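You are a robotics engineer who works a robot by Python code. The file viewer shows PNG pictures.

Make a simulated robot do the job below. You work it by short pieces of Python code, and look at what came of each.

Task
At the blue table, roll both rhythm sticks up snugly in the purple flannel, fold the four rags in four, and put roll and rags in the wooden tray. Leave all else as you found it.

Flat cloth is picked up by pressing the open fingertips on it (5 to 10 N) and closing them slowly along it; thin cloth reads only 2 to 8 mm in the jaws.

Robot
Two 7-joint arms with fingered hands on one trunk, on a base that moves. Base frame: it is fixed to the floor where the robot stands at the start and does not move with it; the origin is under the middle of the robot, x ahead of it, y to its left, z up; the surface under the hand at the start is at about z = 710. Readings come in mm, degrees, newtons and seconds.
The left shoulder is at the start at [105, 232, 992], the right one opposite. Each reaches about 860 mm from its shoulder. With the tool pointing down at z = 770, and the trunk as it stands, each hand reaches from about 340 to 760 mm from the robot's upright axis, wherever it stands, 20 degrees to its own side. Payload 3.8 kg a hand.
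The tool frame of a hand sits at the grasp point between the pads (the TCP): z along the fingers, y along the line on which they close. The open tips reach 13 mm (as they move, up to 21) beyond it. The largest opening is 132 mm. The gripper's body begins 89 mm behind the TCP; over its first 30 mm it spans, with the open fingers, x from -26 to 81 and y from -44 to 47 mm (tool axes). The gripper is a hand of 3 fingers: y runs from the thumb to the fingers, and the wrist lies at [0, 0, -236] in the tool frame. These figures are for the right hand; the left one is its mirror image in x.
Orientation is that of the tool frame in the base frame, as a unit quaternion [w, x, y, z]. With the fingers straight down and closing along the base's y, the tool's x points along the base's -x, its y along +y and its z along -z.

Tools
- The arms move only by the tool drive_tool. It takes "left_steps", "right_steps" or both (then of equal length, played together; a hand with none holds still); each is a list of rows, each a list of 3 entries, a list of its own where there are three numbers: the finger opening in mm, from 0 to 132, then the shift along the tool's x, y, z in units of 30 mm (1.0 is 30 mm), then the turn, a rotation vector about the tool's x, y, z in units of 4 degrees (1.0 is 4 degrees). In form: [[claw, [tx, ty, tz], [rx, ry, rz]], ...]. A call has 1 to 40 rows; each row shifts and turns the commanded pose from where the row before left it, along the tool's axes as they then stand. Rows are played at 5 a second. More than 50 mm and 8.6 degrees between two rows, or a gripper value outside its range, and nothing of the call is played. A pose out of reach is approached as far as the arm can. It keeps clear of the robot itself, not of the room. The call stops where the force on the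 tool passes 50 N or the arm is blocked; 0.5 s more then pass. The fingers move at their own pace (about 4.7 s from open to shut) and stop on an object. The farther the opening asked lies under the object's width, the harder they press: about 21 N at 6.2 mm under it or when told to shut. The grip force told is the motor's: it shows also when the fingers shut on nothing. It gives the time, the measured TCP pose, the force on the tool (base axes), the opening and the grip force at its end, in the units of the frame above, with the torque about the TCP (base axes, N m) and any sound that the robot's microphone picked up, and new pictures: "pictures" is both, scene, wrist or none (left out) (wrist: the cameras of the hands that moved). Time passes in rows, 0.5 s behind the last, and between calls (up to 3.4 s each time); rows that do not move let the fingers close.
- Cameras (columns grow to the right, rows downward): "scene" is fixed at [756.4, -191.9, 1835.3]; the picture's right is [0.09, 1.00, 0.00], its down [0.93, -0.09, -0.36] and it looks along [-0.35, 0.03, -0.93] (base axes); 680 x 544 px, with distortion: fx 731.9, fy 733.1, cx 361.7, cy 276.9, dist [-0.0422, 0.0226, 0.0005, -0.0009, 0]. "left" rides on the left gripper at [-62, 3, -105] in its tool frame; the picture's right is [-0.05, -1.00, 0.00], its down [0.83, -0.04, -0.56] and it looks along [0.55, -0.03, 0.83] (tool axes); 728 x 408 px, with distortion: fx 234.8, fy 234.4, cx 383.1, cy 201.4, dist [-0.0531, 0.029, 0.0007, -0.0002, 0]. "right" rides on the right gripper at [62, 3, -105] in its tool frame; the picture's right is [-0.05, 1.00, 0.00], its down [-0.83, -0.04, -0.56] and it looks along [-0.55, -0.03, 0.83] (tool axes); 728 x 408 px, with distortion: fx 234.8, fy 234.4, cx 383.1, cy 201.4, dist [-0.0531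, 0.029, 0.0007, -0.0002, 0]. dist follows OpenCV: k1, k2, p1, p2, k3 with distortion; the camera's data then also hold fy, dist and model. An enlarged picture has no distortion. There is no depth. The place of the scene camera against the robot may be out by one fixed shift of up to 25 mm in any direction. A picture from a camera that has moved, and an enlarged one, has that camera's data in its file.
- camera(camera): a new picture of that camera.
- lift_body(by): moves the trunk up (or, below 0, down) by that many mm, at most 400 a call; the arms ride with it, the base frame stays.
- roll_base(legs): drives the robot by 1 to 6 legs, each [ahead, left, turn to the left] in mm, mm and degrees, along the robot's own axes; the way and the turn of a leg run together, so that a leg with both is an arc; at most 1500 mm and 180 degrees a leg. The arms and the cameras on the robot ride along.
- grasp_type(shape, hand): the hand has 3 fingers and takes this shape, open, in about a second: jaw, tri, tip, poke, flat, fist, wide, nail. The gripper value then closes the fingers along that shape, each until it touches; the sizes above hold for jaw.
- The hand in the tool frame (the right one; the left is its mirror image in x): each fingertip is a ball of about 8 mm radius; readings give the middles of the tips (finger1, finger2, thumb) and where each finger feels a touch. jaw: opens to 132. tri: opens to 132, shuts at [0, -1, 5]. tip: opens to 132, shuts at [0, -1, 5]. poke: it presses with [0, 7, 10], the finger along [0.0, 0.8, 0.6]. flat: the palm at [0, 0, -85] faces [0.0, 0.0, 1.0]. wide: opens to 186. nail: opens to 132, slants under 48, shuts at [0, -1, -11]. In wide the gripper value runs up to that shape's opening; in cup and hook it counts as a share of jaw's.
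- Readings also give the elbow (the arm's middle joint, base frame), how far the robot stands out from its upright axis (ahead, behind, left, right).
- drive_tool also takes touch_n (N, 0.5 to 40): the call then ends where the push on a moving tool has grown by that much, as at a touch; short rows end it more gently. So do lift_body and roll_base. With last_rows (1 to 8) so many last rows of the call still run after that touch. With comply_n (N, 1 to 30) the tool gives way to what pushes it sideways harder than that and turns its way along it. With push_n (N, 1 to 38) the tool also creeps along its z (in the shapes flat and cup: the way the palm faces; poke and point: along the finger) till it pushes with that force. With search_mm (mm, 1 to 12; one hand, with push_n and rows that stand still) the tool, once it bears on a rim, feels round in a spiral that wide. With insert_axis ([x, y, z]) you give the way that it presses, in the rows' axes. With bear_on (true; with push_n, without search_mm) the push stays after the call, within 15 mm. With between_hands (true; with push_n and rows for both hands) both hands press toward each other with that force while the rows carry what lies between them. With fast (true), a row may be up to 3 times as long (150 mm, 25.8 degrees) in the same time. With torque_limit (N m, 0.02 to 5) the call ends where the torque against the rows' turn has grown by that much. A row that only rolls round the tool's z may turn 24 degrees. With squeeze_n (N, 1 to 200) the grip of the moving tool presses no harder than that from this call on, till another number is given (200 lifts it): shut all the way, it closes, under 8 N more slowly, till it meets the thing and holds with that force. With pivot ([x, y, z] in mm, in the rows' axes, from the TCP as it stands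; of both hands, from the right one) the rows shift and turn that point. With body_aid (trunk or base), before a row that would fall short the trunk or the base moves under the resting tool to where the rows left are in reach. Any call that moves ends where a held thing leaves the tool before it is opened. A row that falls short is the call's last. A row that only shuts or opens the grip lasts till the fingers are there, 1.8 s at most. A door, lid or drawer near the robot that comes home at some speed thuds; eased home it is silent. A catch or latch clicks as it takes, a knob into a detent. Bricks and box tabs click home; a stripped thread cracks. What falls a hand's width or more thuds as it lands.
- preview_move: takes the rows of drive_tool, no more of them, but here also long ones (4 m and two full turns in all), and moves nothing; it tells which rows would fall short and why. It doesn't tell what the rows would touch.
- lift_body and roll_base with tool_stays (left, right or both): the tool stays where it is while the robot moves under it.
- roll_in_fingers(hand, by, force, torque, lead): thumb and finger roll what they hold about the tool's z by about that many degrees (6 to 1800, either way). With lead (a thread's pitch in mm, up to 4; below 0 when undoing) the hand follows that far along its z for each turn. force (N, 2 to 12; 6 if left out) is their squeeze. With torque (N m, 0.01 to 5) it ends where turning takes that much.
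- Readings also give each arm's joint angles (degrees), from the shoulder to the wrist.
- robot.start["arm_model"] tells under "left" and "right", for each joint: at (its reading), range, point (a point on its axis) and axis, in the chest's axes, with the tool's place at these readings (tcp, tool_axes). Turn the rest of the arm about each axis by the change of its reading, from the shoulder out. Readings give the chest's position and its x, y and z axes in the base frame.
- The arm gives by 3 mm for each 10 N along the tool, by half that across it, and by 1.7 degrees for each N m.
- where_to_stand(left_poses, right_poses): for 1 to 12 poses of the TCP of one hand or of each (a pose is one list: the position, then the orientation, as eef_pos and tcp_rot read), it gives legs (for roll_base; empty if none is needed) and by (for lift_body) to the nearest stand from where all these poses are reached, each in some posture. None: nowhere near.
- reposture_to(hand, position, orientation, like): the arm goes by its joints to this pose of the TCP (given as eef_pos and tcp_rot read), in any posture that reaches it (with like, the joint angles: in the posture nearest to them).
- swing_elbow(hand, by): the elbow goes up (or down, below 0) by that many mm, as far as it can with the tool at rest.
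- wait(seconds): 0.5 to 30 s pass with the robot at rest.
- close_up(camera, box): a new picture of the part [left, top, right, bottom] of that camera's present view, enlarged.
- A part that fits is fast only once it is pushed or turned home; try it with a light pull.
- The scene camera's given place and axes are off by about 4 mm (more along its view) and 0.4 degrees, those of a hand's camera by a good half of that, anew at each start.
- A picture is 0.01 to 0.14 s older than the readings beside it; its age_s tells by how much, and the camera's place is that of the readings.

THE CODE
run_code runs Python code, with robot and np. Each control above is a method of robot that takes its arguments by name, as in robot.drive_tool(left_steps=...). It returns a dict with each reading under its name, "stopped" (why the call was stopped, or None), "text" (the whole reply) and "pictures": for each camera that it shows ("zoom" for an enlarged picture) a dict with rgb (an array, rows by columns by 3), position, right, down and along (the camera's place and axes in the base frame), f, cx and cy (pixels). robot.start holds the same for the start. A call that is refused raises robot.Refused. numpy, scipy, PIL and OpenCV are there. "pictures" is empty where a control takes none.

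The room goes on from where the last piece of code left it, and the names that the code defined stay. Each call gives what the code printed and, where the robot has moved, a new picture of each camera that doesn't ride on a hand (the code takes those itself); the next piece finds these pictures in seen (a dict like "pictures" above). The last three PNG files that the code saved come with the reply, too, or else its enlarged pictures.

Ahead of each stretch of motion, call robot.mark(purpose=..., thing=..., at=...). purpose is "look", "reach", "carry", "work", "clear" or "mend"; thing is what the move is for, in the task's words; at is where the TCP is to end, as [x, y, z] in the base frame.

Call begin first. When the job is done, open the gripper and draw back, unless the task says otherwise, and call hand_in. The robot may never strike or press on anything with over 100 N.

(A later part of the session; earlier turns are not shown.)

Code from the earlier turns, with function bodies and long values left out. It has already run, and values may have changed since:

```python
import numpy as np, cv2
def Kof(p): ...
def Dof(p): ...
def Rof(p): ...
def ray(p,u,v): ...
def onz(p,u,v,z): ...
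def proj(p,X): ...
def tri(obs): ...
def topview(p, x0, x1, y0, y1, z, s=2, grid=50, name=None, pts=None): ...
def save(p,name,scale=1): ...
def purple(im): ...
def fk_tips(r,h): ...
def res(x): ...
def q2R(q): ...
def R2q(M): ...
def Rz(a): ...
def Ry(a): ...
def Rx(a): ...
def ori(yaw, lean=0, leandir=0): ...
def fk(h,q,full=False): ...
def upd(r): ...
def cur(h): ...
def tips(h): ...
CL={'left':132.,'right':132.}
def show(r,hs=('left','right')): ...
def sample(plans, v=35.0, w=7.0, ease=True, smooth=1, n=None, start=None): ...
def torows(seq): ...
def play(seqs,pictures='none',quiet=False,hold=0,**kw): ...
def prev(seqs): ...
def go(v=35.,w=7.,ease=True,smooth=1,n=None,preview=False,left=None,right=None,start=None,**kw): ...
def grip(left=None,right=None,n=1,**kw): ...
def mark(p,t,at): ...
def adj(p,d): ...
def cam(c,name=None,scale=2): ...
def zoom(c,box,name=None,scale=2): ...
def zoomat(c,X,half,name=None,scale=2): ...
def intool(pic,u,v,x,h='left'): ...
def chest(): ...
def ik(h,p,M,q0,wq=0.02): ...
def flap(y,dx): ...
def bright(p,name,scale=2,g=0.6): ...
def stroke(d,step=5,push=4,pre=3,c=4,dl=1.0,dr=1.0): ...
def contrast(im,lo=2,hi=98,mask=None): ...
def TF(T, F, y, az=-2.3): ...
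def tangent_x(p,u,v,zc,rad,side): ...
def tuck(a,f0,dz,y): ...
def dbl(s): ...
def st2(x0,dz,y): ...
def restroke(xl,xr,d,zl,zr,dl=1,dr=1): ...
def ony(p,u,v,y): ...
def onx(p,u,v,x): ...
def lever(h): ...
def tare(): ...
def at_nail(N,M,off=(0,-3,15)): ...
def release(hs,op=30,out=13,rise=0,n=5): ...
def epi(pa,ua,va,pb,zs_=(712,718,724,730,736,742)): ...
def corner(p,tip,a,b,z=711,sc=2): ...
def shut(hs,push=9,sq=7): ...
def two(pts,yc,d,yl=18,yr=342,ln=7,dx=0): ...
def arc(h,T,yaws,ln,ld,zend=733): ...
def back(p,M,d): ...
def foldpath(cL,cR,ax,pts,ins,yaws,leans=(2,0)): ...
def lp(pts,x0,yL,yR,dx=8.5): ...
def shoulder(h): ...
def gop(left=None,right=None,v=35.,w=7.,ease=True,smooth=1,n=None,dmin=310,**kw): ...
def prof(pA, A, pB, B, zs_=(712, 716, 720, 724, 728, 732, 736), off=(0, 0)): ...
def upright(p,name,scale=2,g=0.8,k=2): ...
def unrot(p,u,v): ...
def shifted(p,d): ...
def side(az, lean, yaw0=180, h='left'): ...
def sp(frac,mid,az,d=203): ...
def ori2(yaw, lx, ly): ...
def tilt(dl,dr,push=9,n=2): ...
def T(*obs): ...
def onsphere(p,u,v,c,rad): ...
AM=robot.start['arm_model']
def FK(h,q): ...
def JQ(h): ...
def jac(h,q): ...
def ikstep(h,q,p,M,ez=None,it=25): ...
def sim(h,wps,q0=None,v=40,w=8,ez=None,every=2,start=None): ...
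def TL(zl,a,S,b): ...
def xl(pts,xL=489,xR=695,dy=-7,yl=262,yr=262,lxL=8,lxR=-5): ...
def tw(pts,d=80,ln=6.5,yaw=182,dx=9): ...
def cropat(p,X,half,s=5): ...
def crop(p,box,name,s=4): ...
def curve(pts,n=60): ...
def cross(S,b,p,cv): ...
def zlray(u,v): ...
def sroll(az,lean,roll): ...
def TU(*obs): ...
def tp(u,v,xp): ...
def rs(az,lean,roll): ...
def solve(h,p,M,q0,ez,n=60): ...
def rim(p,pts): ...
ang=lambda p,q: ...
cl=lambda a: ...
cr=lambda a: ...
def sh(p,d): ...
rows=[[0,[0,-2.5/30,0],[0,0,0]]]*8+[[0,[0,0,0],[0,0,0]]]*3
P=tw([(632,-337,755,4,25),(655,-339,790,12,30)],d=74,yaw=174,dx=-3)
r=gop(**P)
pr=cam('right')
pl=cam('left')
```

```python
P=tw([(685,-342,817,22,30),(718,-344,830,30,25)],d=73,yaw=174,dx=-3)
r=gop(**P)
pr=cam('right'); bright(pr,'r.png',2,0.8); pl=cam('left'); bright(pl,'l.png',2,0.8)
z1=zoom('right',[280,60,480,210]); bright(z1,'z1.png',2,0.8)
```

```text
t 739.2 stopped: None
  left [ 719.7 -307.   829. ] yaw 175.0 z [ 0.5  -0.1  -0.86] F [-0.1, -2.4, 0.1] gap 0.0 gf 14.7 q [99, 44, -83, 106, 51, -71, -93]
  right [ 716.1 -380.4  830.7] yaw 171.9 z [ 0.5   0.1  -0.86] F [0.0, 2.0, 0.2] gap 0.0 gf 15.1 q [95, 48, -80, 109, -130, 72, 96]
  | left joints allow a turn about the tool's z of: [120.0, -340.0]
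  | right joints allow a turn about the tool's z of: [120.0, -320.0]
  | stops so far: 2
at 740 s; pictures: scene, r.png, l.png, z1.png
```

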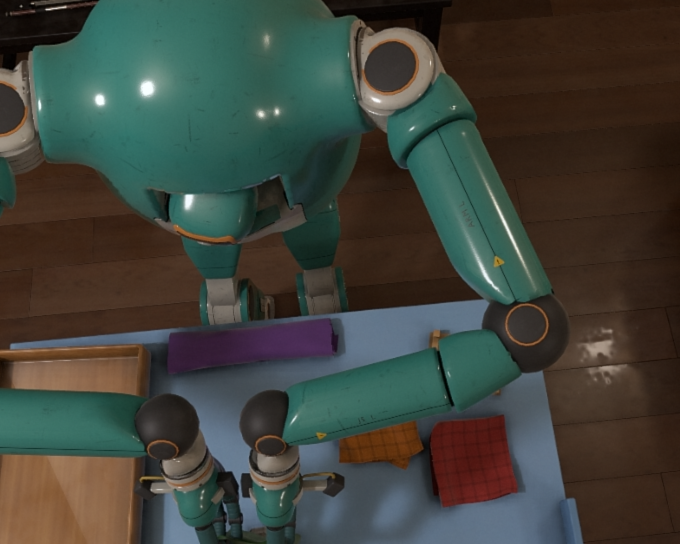

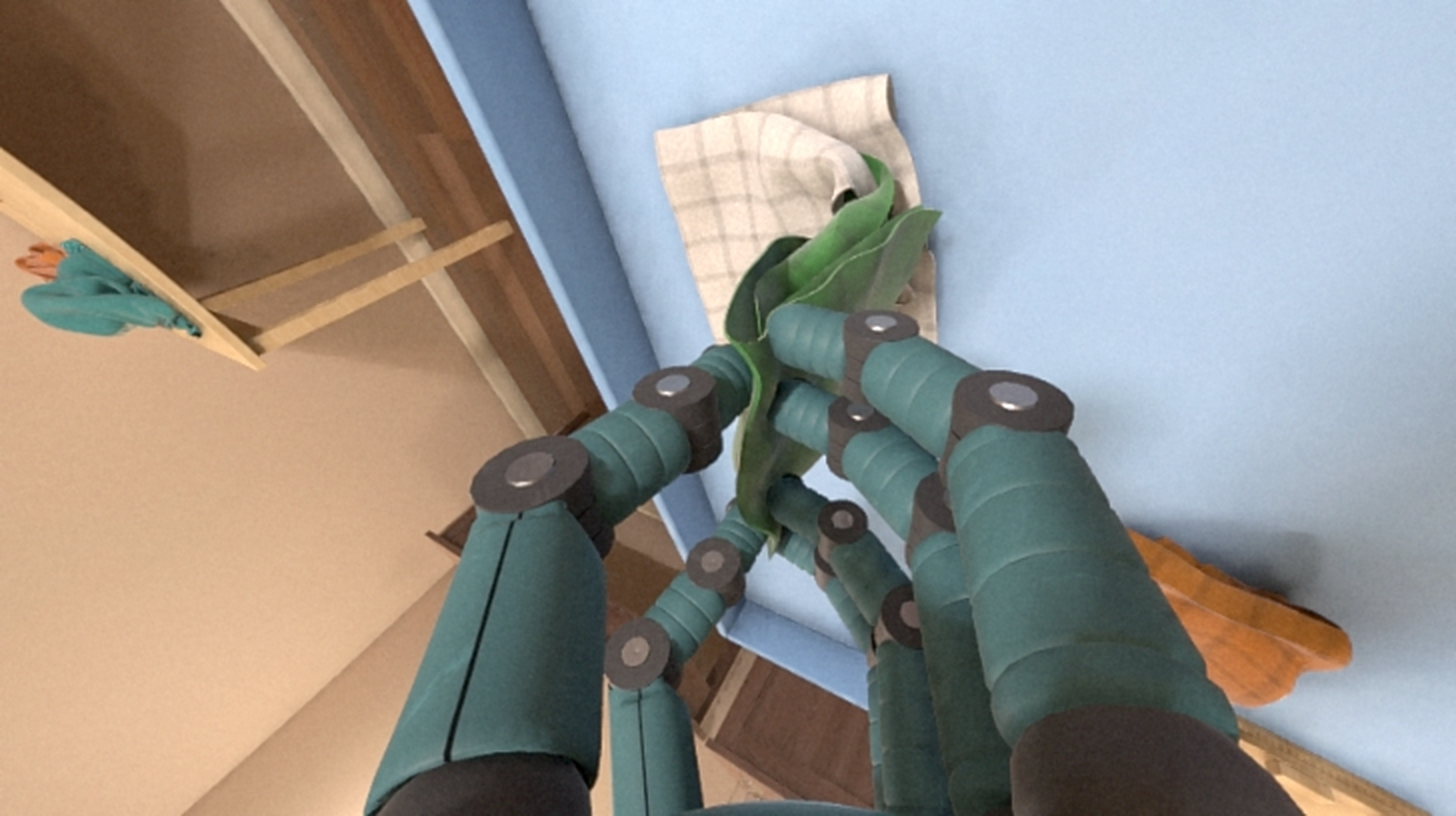

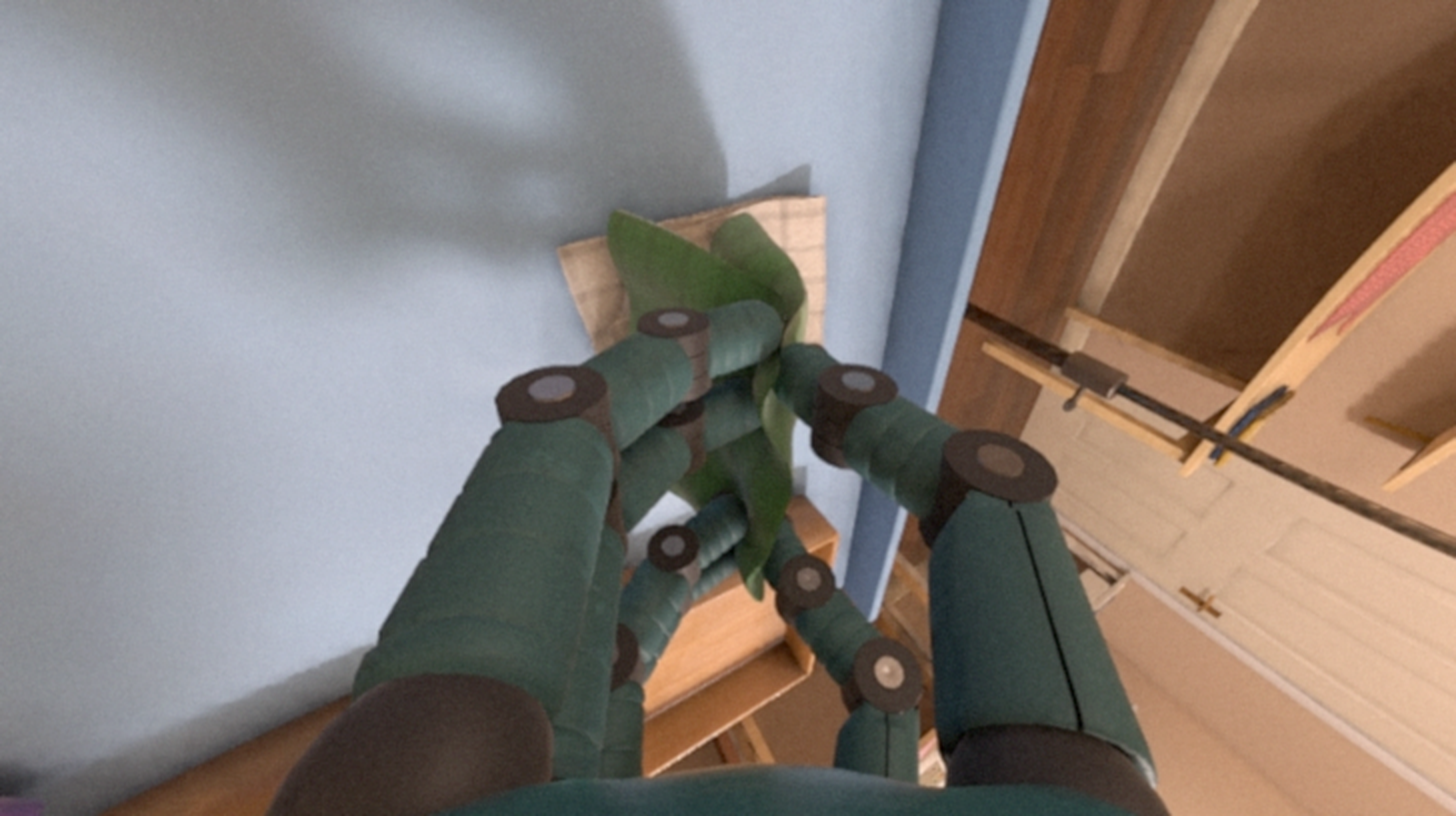

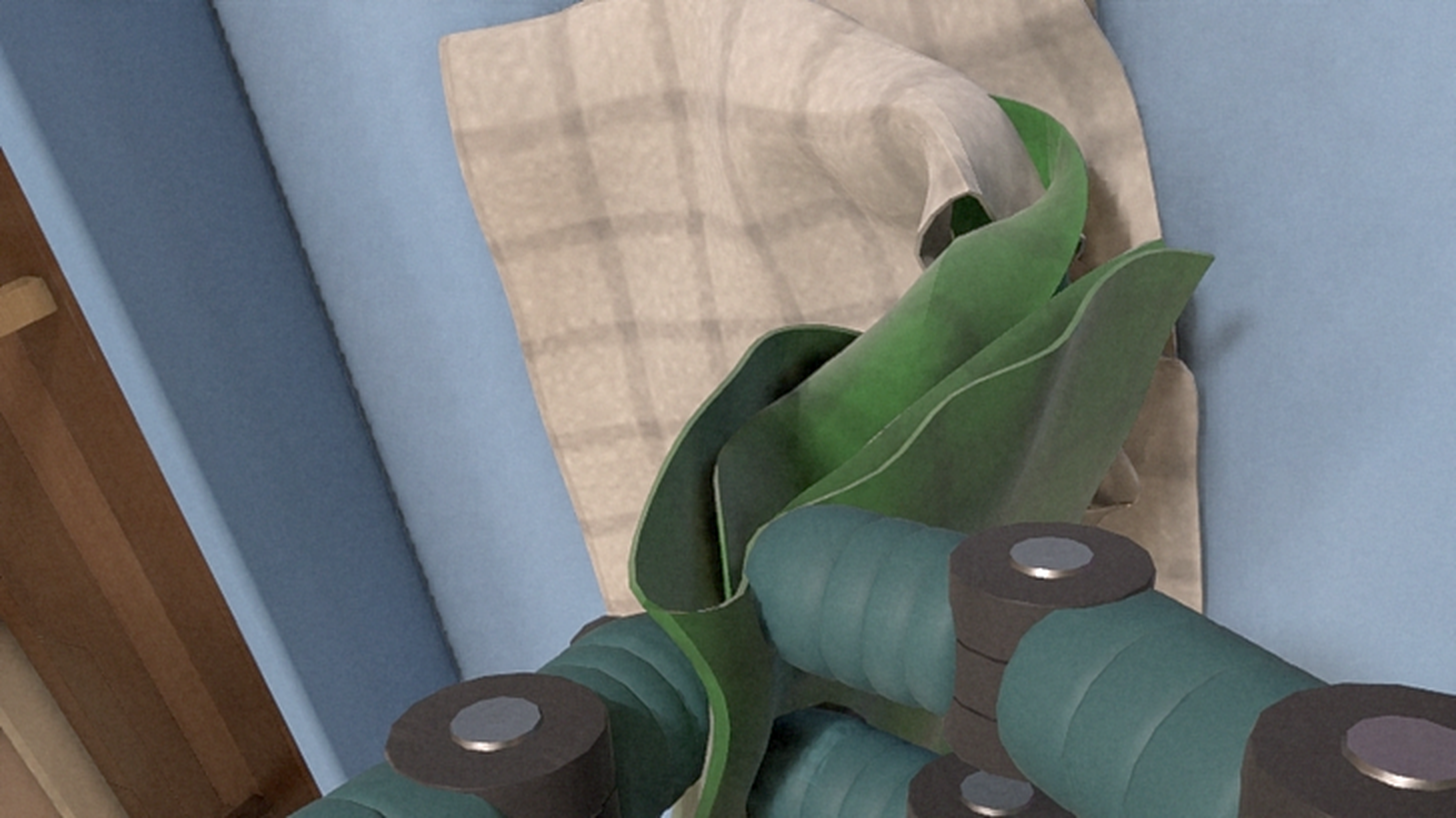

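```python
for z in (715,725,735,745):
    a=onz(pl,612/2,210/2,z); b=onz(z1,1213/2,257/2,z); c=onz(pl,735/2,215/2,z)
    print(z,a.round(),np.linalg.norm(a-cur('left')[0]).round(),b.round(),np.linalg.norm(b-cur('right')[0]).round(),c.round(),np.linalg.norm(c-cur('left')[0]).round())
print('white corners',onz(pl,557/2,247/2,714).round(),onz(pr,890/2,75/2,714).round(),onz(z1,1195/2,380/2,714).round(),'shadow',onz(z1,1245/2,320/2,710).round())
zl=zoom('left',[260,80,430,200]); bright(zl,'zl.png',2,0.7)
```

```text
715 [ 715. -292.  715.] 115.0 [ 700. -382.  715.] 117.0 [ 770. -304.  715.] 125.0
725 [ 713. -289.  725.] 106.0 [ 697. -386.  725.] 107.0 [ 766. -301.  725.] 114.0
735 [ 711. -286.  735.] 97.0 [ 695. -390.  735.] 98.0 [ 761. -297.  735.] 103.0
745 [ 709. -283.  745.] 88.0 [ 693. -393.  745.] 90.0 [ 756. -294.  745.] 92.0
white corners [ 691. -302.  714.] [ 719. -431.  714.] [ 701. -363.  714.] shadow [ 695. -371.  710.]
at 740 s; pictures: zl.png
```

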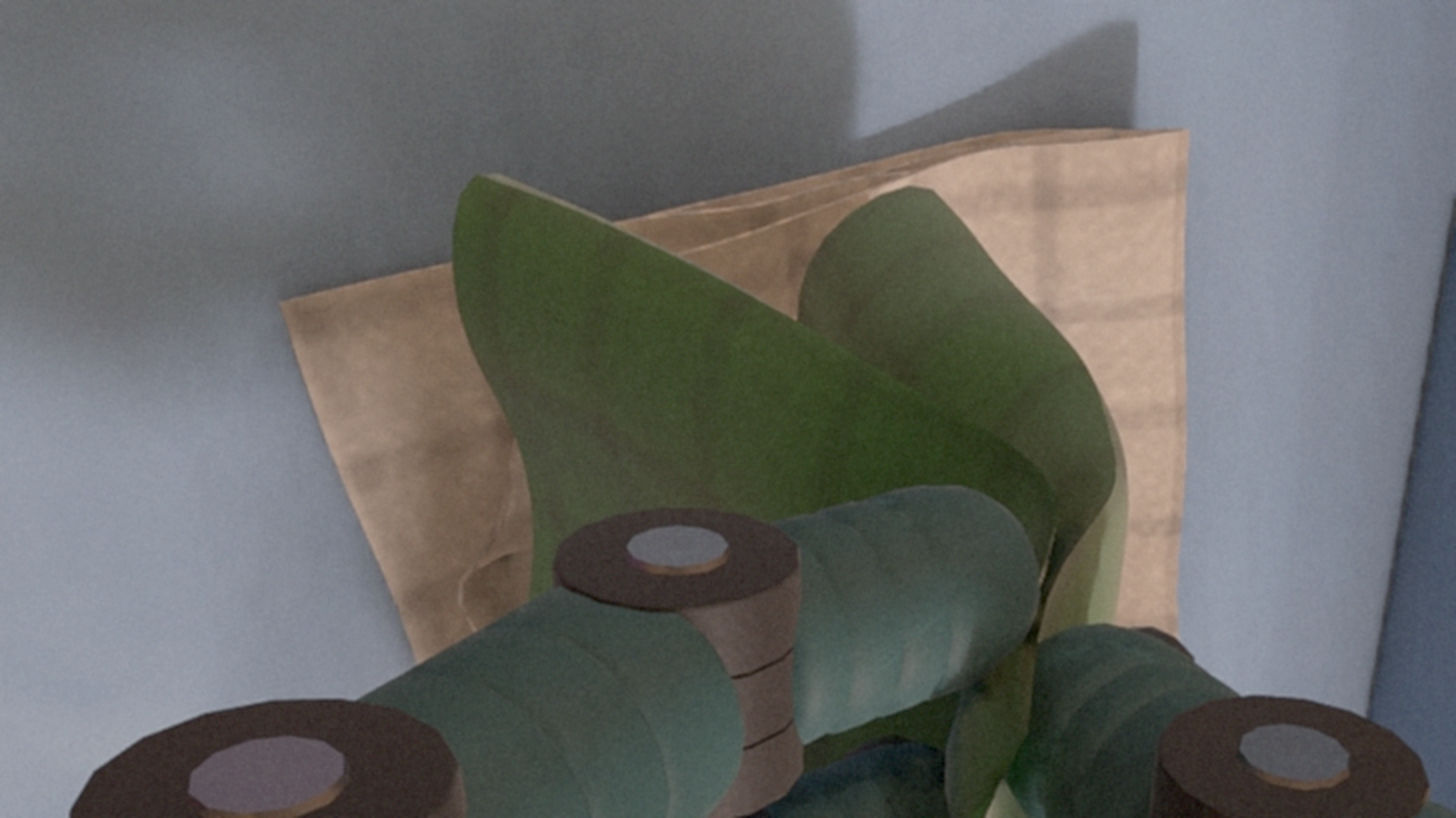

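```python
P=tw([(732,-345,820,31,12),(712,-345,814,29,20),(684,-344,791,25,25)],d=73,yaw=174,dx=-3)
r=gop(**P)
pr=cam('right'); bright(pr,'r.png',2,0.8)
z1=zoom('right',[260,60,460,210]); bright(z1,'z1.png',2,0.8)
zl=zoom('left',[300,80,500,230]); bright(zl,'zl.png',2,0.7)
```

```text
t 741.0 stopped: None
  left [ 685.  -307.3  791.5] yaw 175.0 z [ 0.42 -0.1  -0.9 ] F [-0.4, -2.9, 0.1] gap 0.0 gf 15.0 q [96, 43, -86, 107, 52, -71, -91]
  right [ 681.9 -380.9  791.5] yaw 171.6 z [ 0.42  0.1  -0.9 ] F [0.8, 2.2, 0.3] gap 0.0 gf 15.1 q [91, 47, -81, 111, -130, 72, 98]
  | left joints allow a turn about the tool's z of: [130.0, -340.0]
  | right joints allow a turn about the tool's z of: [120.0, -320.0]
  | stops so far: 2
at 741 s; pictures: scene, r.png, z1.png, zl.png
```

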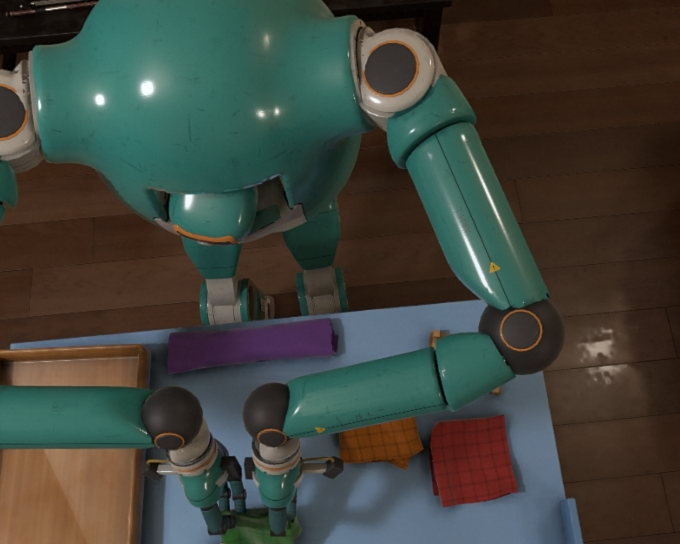

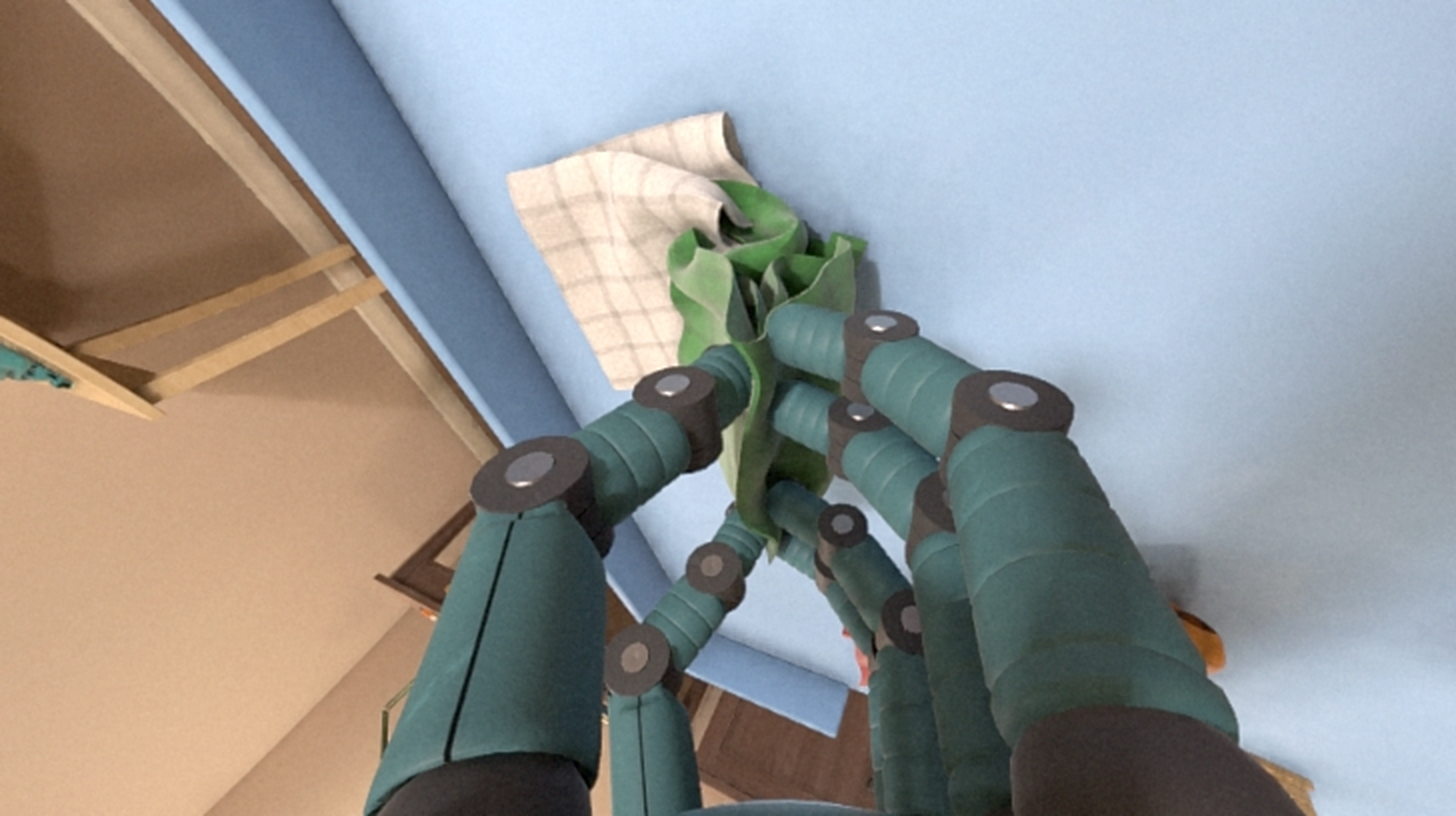

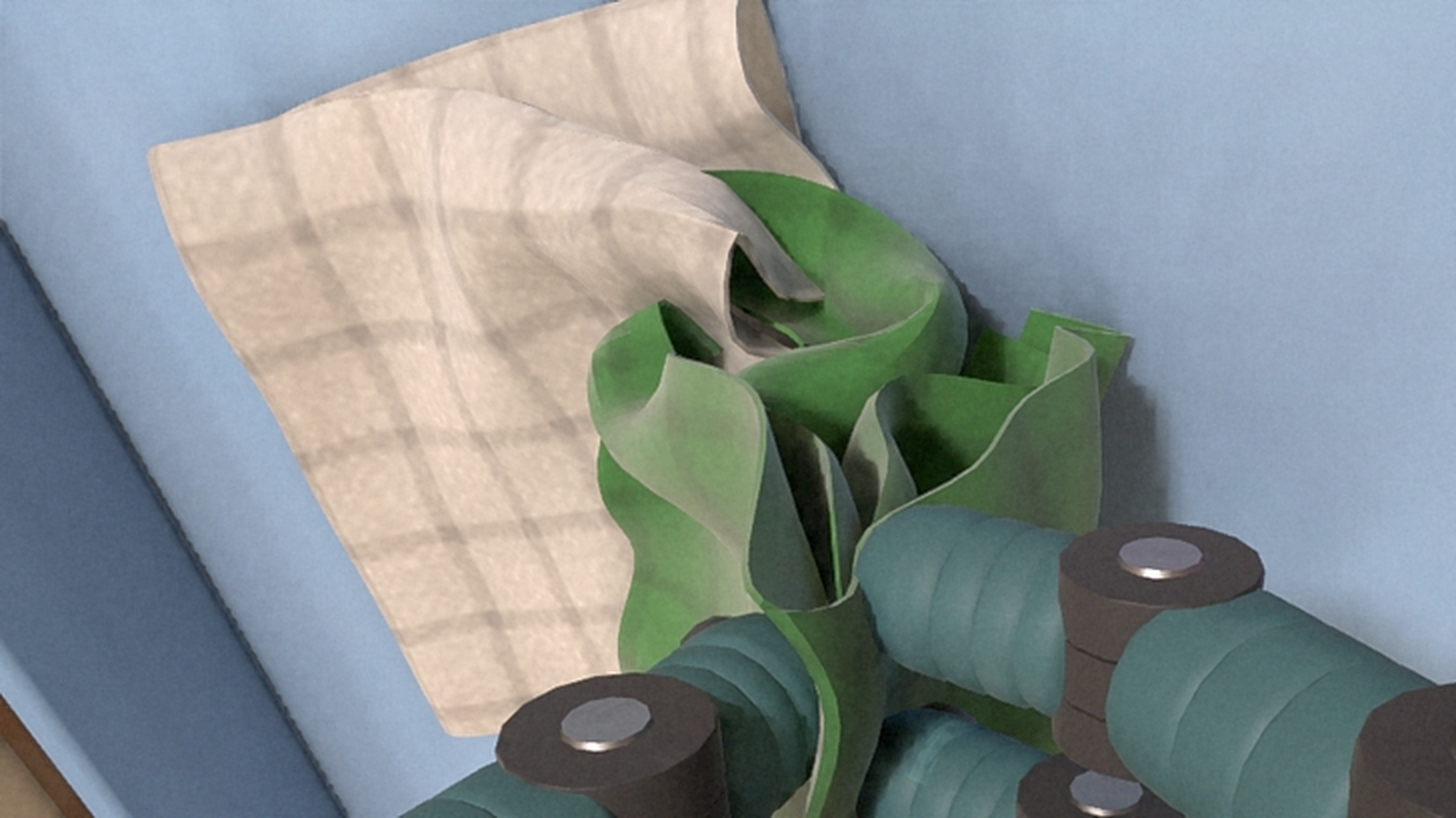

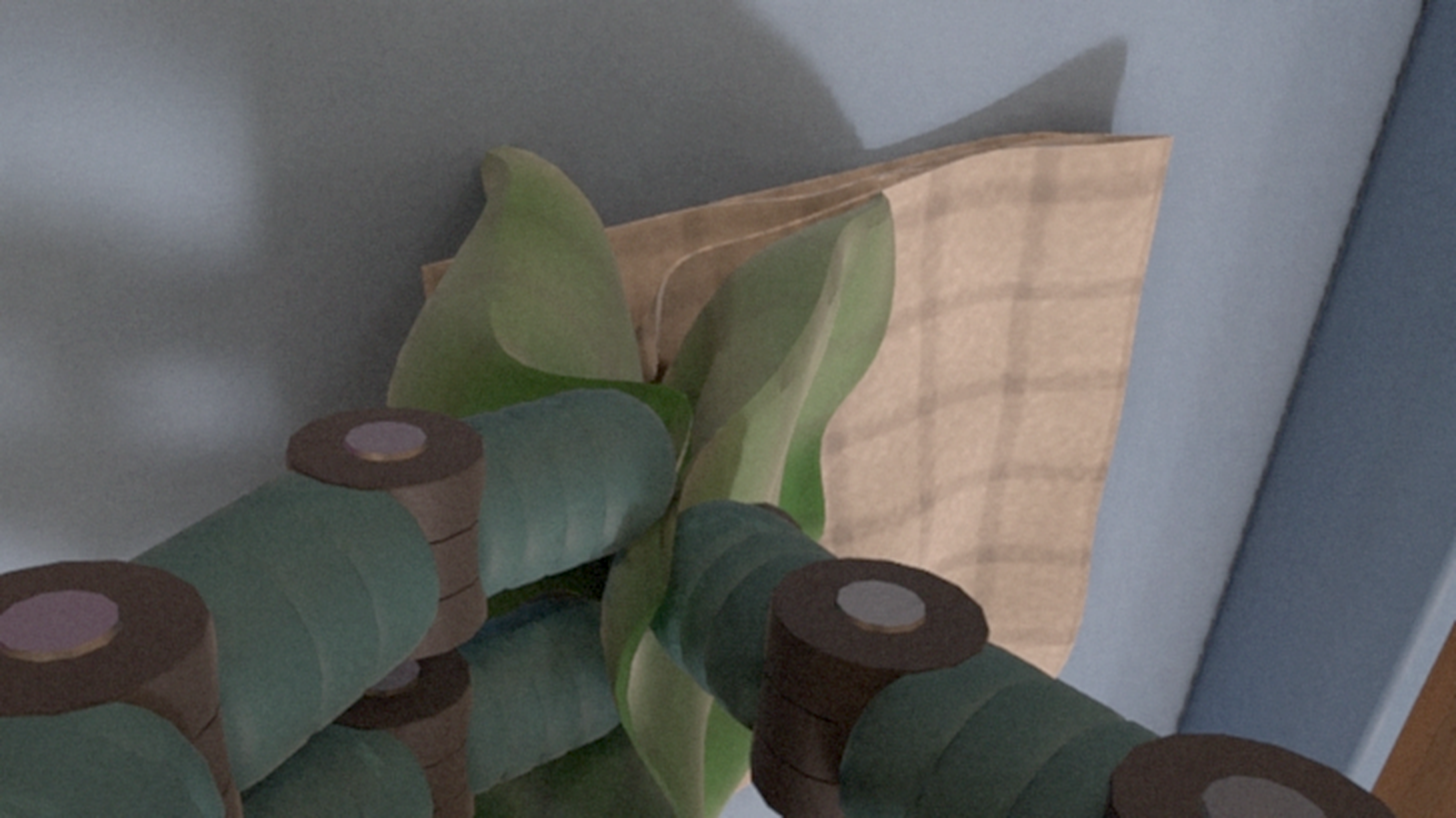

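```python
mark('mend','green rag, lower corner',[700,-345,826])
P=tw([(700,-345,827,38,20)],d=73,yaw=174,dx=-3)
r=gop(**P)
z1=zoom('right',[300,60,500,210]); bright(z1,'z1.png',2,0.8)
zl=zoom('left',[260,80,460,230]); bright(zl,'zl.png',2,0.7)
```

```text
t 742.4 stopped: None
  left [ 701.2 -308.7  827.6] yaw 174.5 z [ 0.61 -0.09 -0.78] F [-0.1, -2.0, -0.1] gap 0.0 gf 14.9 q [98, 43, -87, 114, 38, -76, -83]
  right [ 699.1 -381.3  828. ] yaw 170.5 z [ 0.62  0.09 -0.78] F [0.0, 1.4, 0.4] gap 0.0 gf 15.3 q [93, 47, -83, 117, -144, 77, 105]
  | left joints allow a turn about the tool's z of: [150.0, -300.0]
  | right joints allow a turn about the tool's z of: [100.0, -340.0]
  | stops so far: 2
at 743 s; pictures: scene, z1.png, zl.png
```

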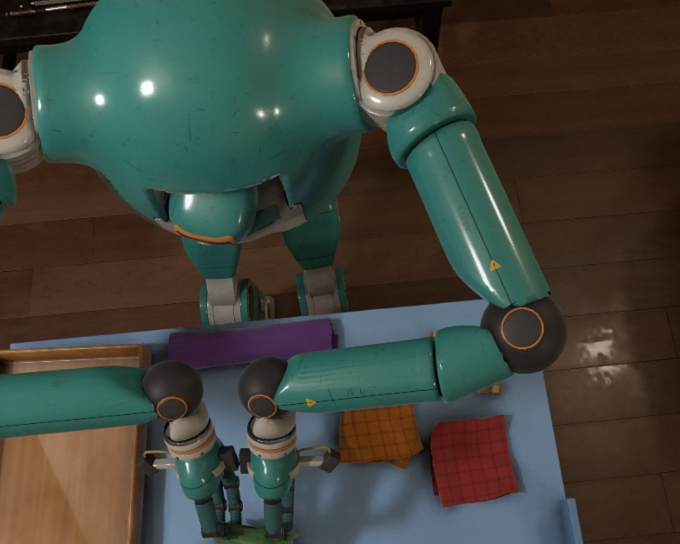

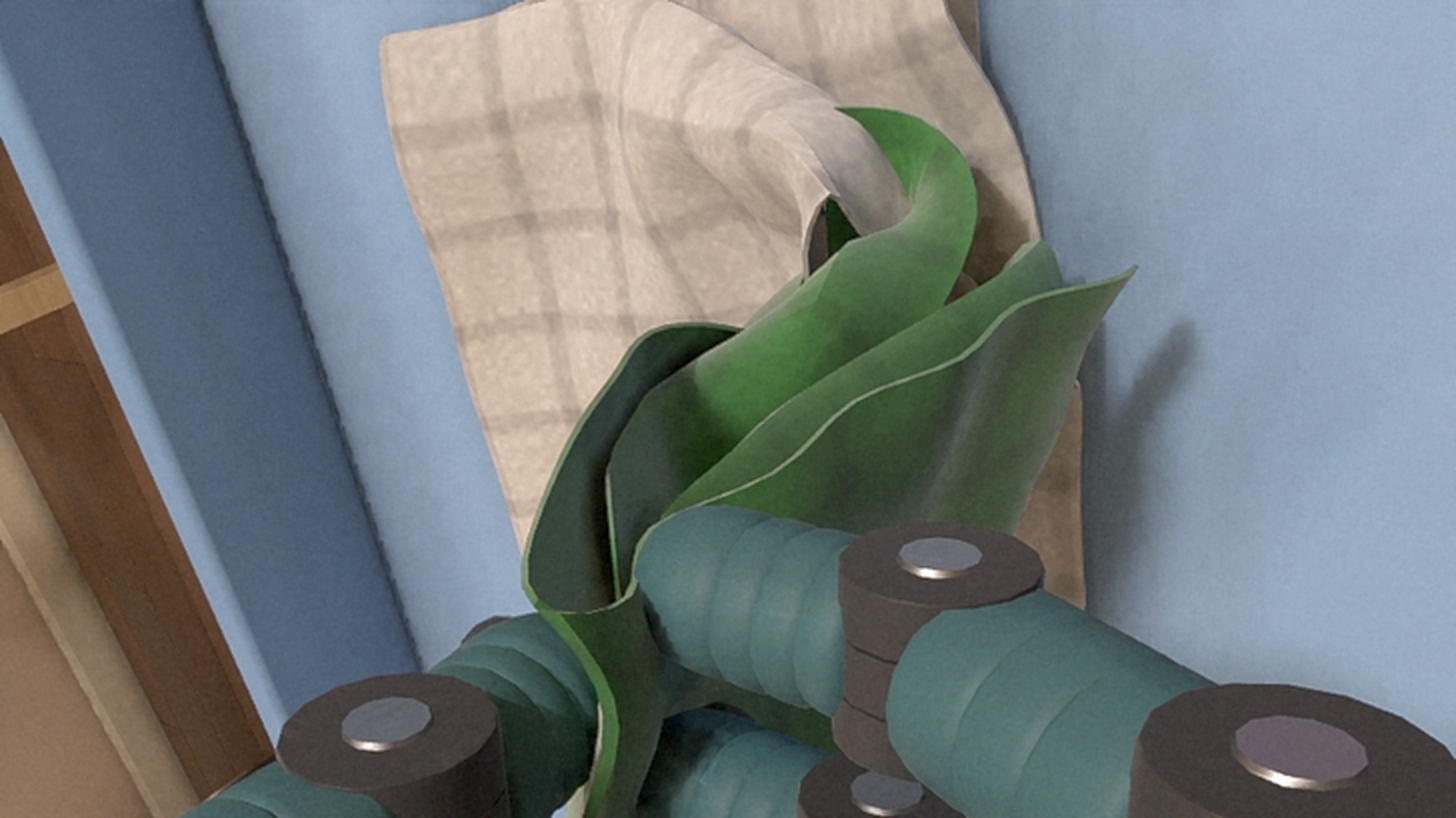

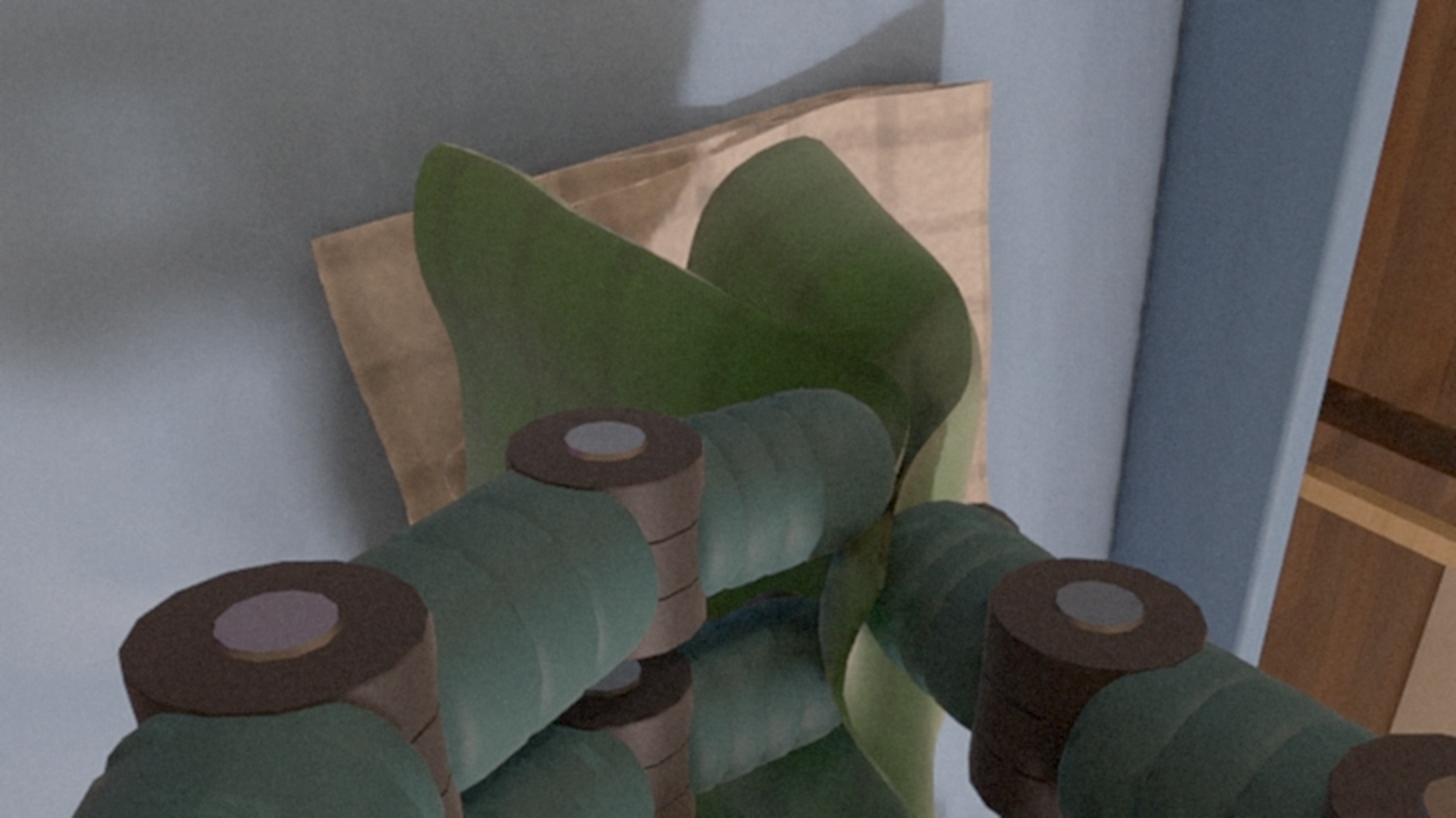

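```python
for z in (715,720,725,730):
    a=onz(zl,440/2,145/2,z); b=onz(z1,1135/2,267/2,z); c=onz(z1,1040/2,242/2,z)
    print(z,a.round(),np.linalg.norm(a-cur('left')[0]).round(),b.round(),np.linalg.norm(b-cur('right')[0]).round(),c.round(),np.linalg.norm(c-cur('right')[0]).round())
print('shadow',onz(z1,1188/2,322/2,710).round(), 'link',[onz(z1,900/2,220/2,z).round() for z in (720,730,740)])
P=tw([(690,-345,815,48,20),(668,-345,805,48,20),(630,-343,770,35,20),(600,-340,738,15,20)],d=73,yaw=174,dx=-3)
for h in P: sim(h,P[h],every=2)
print(AM['left']['range'])
```

```text
715 [ 712. -293.  715.] 114.0 [ 693. -384.  715.] 113.0 [ 707. -387.  715.] 113.0
720 [ 710. -292.  720.] 109.0 [ 691. -386.  720.] 108.0 [ 705. -389.  720.] 108.0
725 [ 708. -290.  725.] 104.0 [ 689. -387.  725.] 104.0 [ 703. -390.  725.] 103.0
730 [ 707. -289.  730.] 100.0 [ 688. -389.  730.] 99.0 [ 701. -392.  730.] 99.0
shadow [ 686. -374.  710.] link [array([ 727., -391.,  720.]), array([ 721., -395.,  730.]), array([ 716., -398.,  740.])]
0 [ 97  43 -87 114  38 -76 -83] elbow [ 543.    2. 1090.] margin 30 j 4
2 [ 94  40 -92 118  22 -84 -74] elbow [ 541.   -7. 1063.] margin 26 j 4
4 [ 92  40 -92 120  23 -84 -73] elbow [ 539.   -6. 1052.] margin 23 j 4
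6 [ 91  41 -91 120  32 -80 -76] elbow [5.350e+02 1.000e+00 1.048e+03] margin 24 j 4
8 [ 91  42 -88 115  50 -72 -84] elbow [ 534.    8. 1053.] margin 28 j 4
9 [ 91  42 -88 113  54 -71 -87] elbow [ 533.    9. 1051.] margin 30 j 4
0 [  93   47  -83  117 -144   78  105] elbow [ 532. -693. 1076.] margin 20 j 5
2 [  89   45  -88  122 -161   84  114] elbow [ 528. -688. 1048.] margin 3 j 5
4 [  87   44  -88  124 -159   85  115] elbow [ 525. -688. 1037.] margin 4 j 5
6 [  86   45  -87  123 -150   81  113] elbow [ 522. -691. 1034.] margin 14 j 5
8 [  86   45  -84  118 -132   74  105] elbow [ 523. -693. 1039.] margin 26 j 4
9 [  86   45  -84  116 -128   73  102] elbow [ 523. -692. 1037.] margin 27 j 4
[[-66.0, 170.0], [-23.0, 147.0], [-147.0, 147.0], [2.0, 144.0], [-164.0, 164.0], [-115.0, 115.0], [-172.0, 172.0]]
at 743 s; pictures: none, as the robot has not moved
```

```python
P=tw([(700,-345,816,42,10),(685,-345,812,42,12),(668,-345,807,40,15)],d=73,yaw=174,dx=-3)
r=gop(**P)
z1=zoom('right',[300,60,500,210]); bright(z1,'z1.png',2,0.8)
zl=zoom('left',[260,80,460,230]); bright(zl,'zl.png',2,0.7)
```

```text
t 744.5 stopped: None
  left [ 669.8 -308.3  806.2] yaw 174.4 z [ 0.64 -0.09 -0.76] F [-0.4, -2.8, 0.3] gap 0.0 gf 14.7 q [94, 41, -89, 118, 31, -81, -77]
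  right [ 666.1 -381.5  808.1] yaw 169.8 z [ 0.64  0.08 -0.76] F [0.6, 2.2, 0.0] gap 0.0 gf 14.9 q [90, 46, -85, 122, -151, 82, 111]
  | left joints allow a turn about the tool's z of: [160.0, -270.0]
  | right joints allow a turn about the tool's z of: [90.0, -340.0]
  | stops so far: 2
at 745 s; pictures: scene, z1.png, zl.png
```

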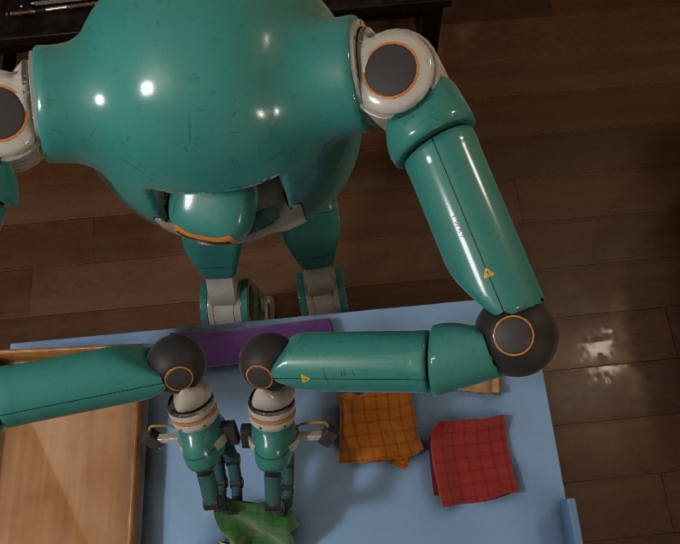

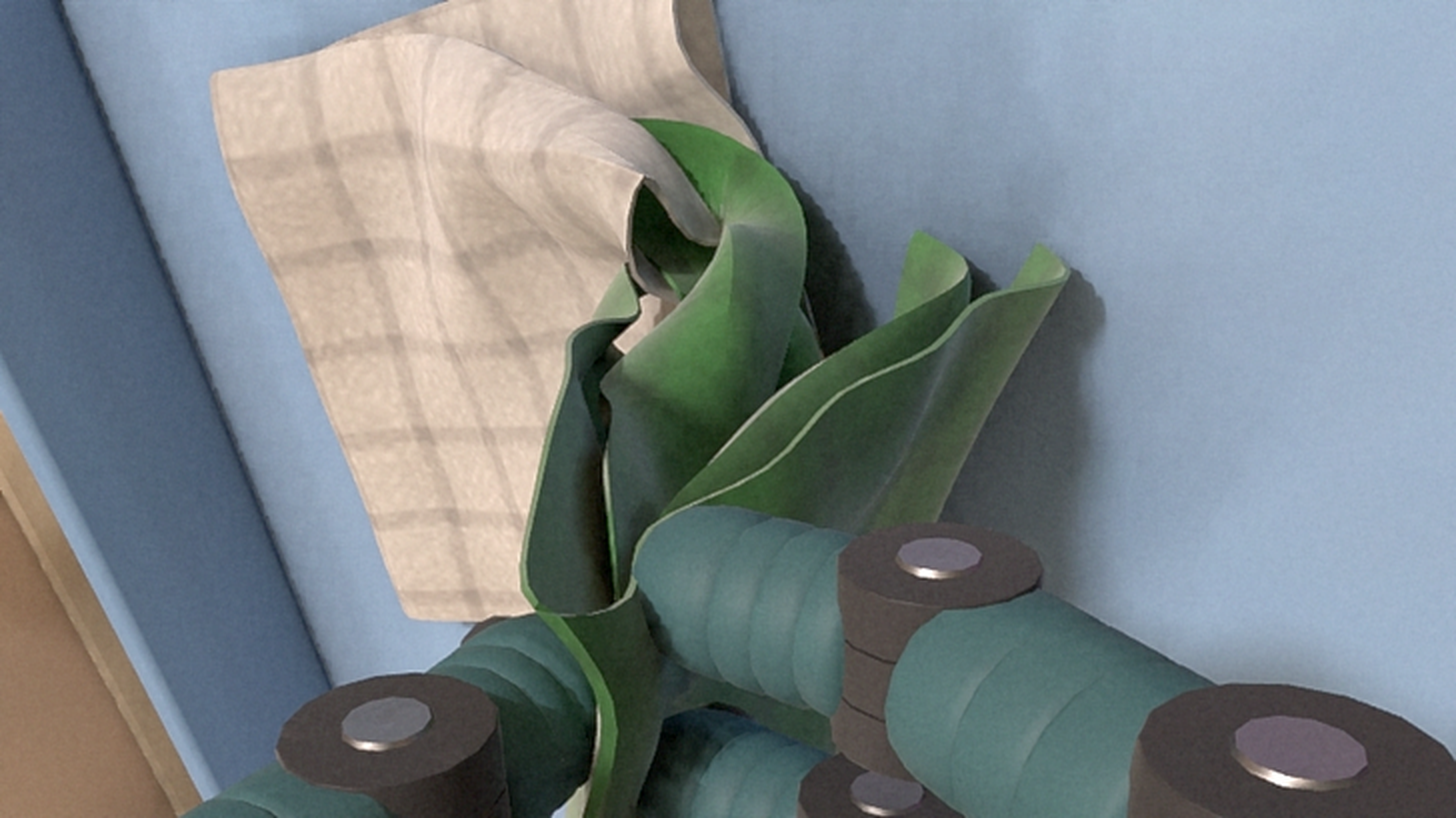

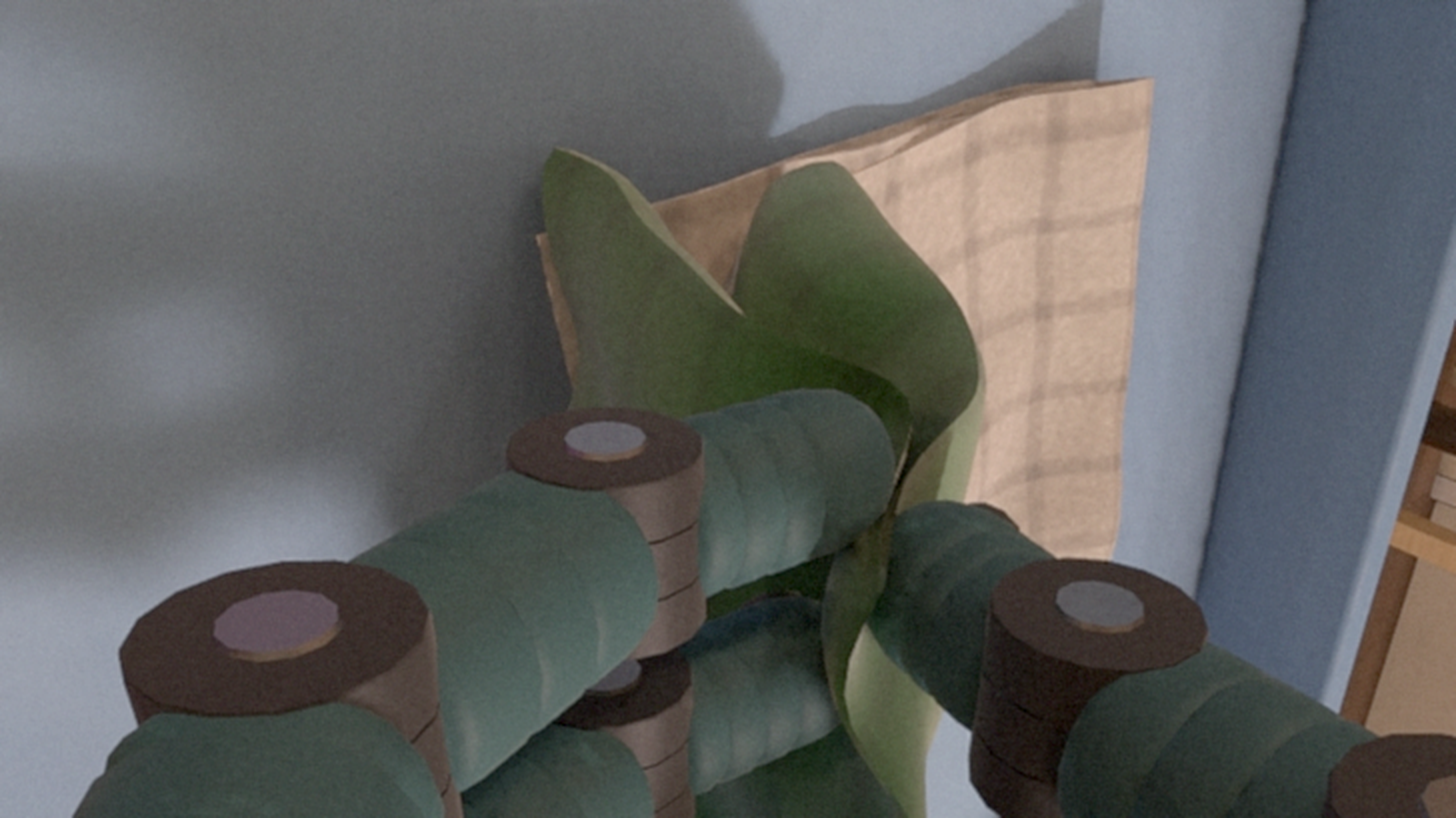

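```python
print(onz(z1,1040/2,245/2,711).round(),onz(z1,920/2,233/2,711).round(),onz(zl,557/2,150/2,710).round())
P=tw([(650,-345,799,38,15),(632,-345,786,34,15)],d=73,yaw=175,dx=-3)
r=gop(**P)
z1=zoom('right',[260,60,460,210]); bright(z1,'z1.png',2,0.8)
zl=zoom('left',[300,80,500,230]); bright(zl,'zl.png',2,0.7)
print(onz(z1,1040/2,245/2,711).round())
```

```text
[ 670. -392.  711.] [ 688. -393.  711.] [ 696. -292.  710.]
t 745.9 stopped: None
  left [ 633.4 -308.6  786.9] yaw 176.3 z [ 0.56 -0.1  -0.83] F [-0.4, -2.9, -0.1] gap 0.0 gf 15.2 q [92, 41, -89, 121, 34, -81, -76]
  right [ 630.3 -381.4  787.6] yaw 172.5 z [ 0.55  0.1  -0.83] F [0.8, 2.3, 0.6] gap 0.0 gf 15.1 q [88, 46, -85, 125, -147, 82, 110]
  | left joints allow a turn about the tool's z of: [160.0, -270.0]
  | right joints allow a turn about the tool's z of: [90.0, -350.0]
  | stops so far: 2
[ 646. -399.  711.]
at 746 s; pictures: scene, z1.png, zl.png
```

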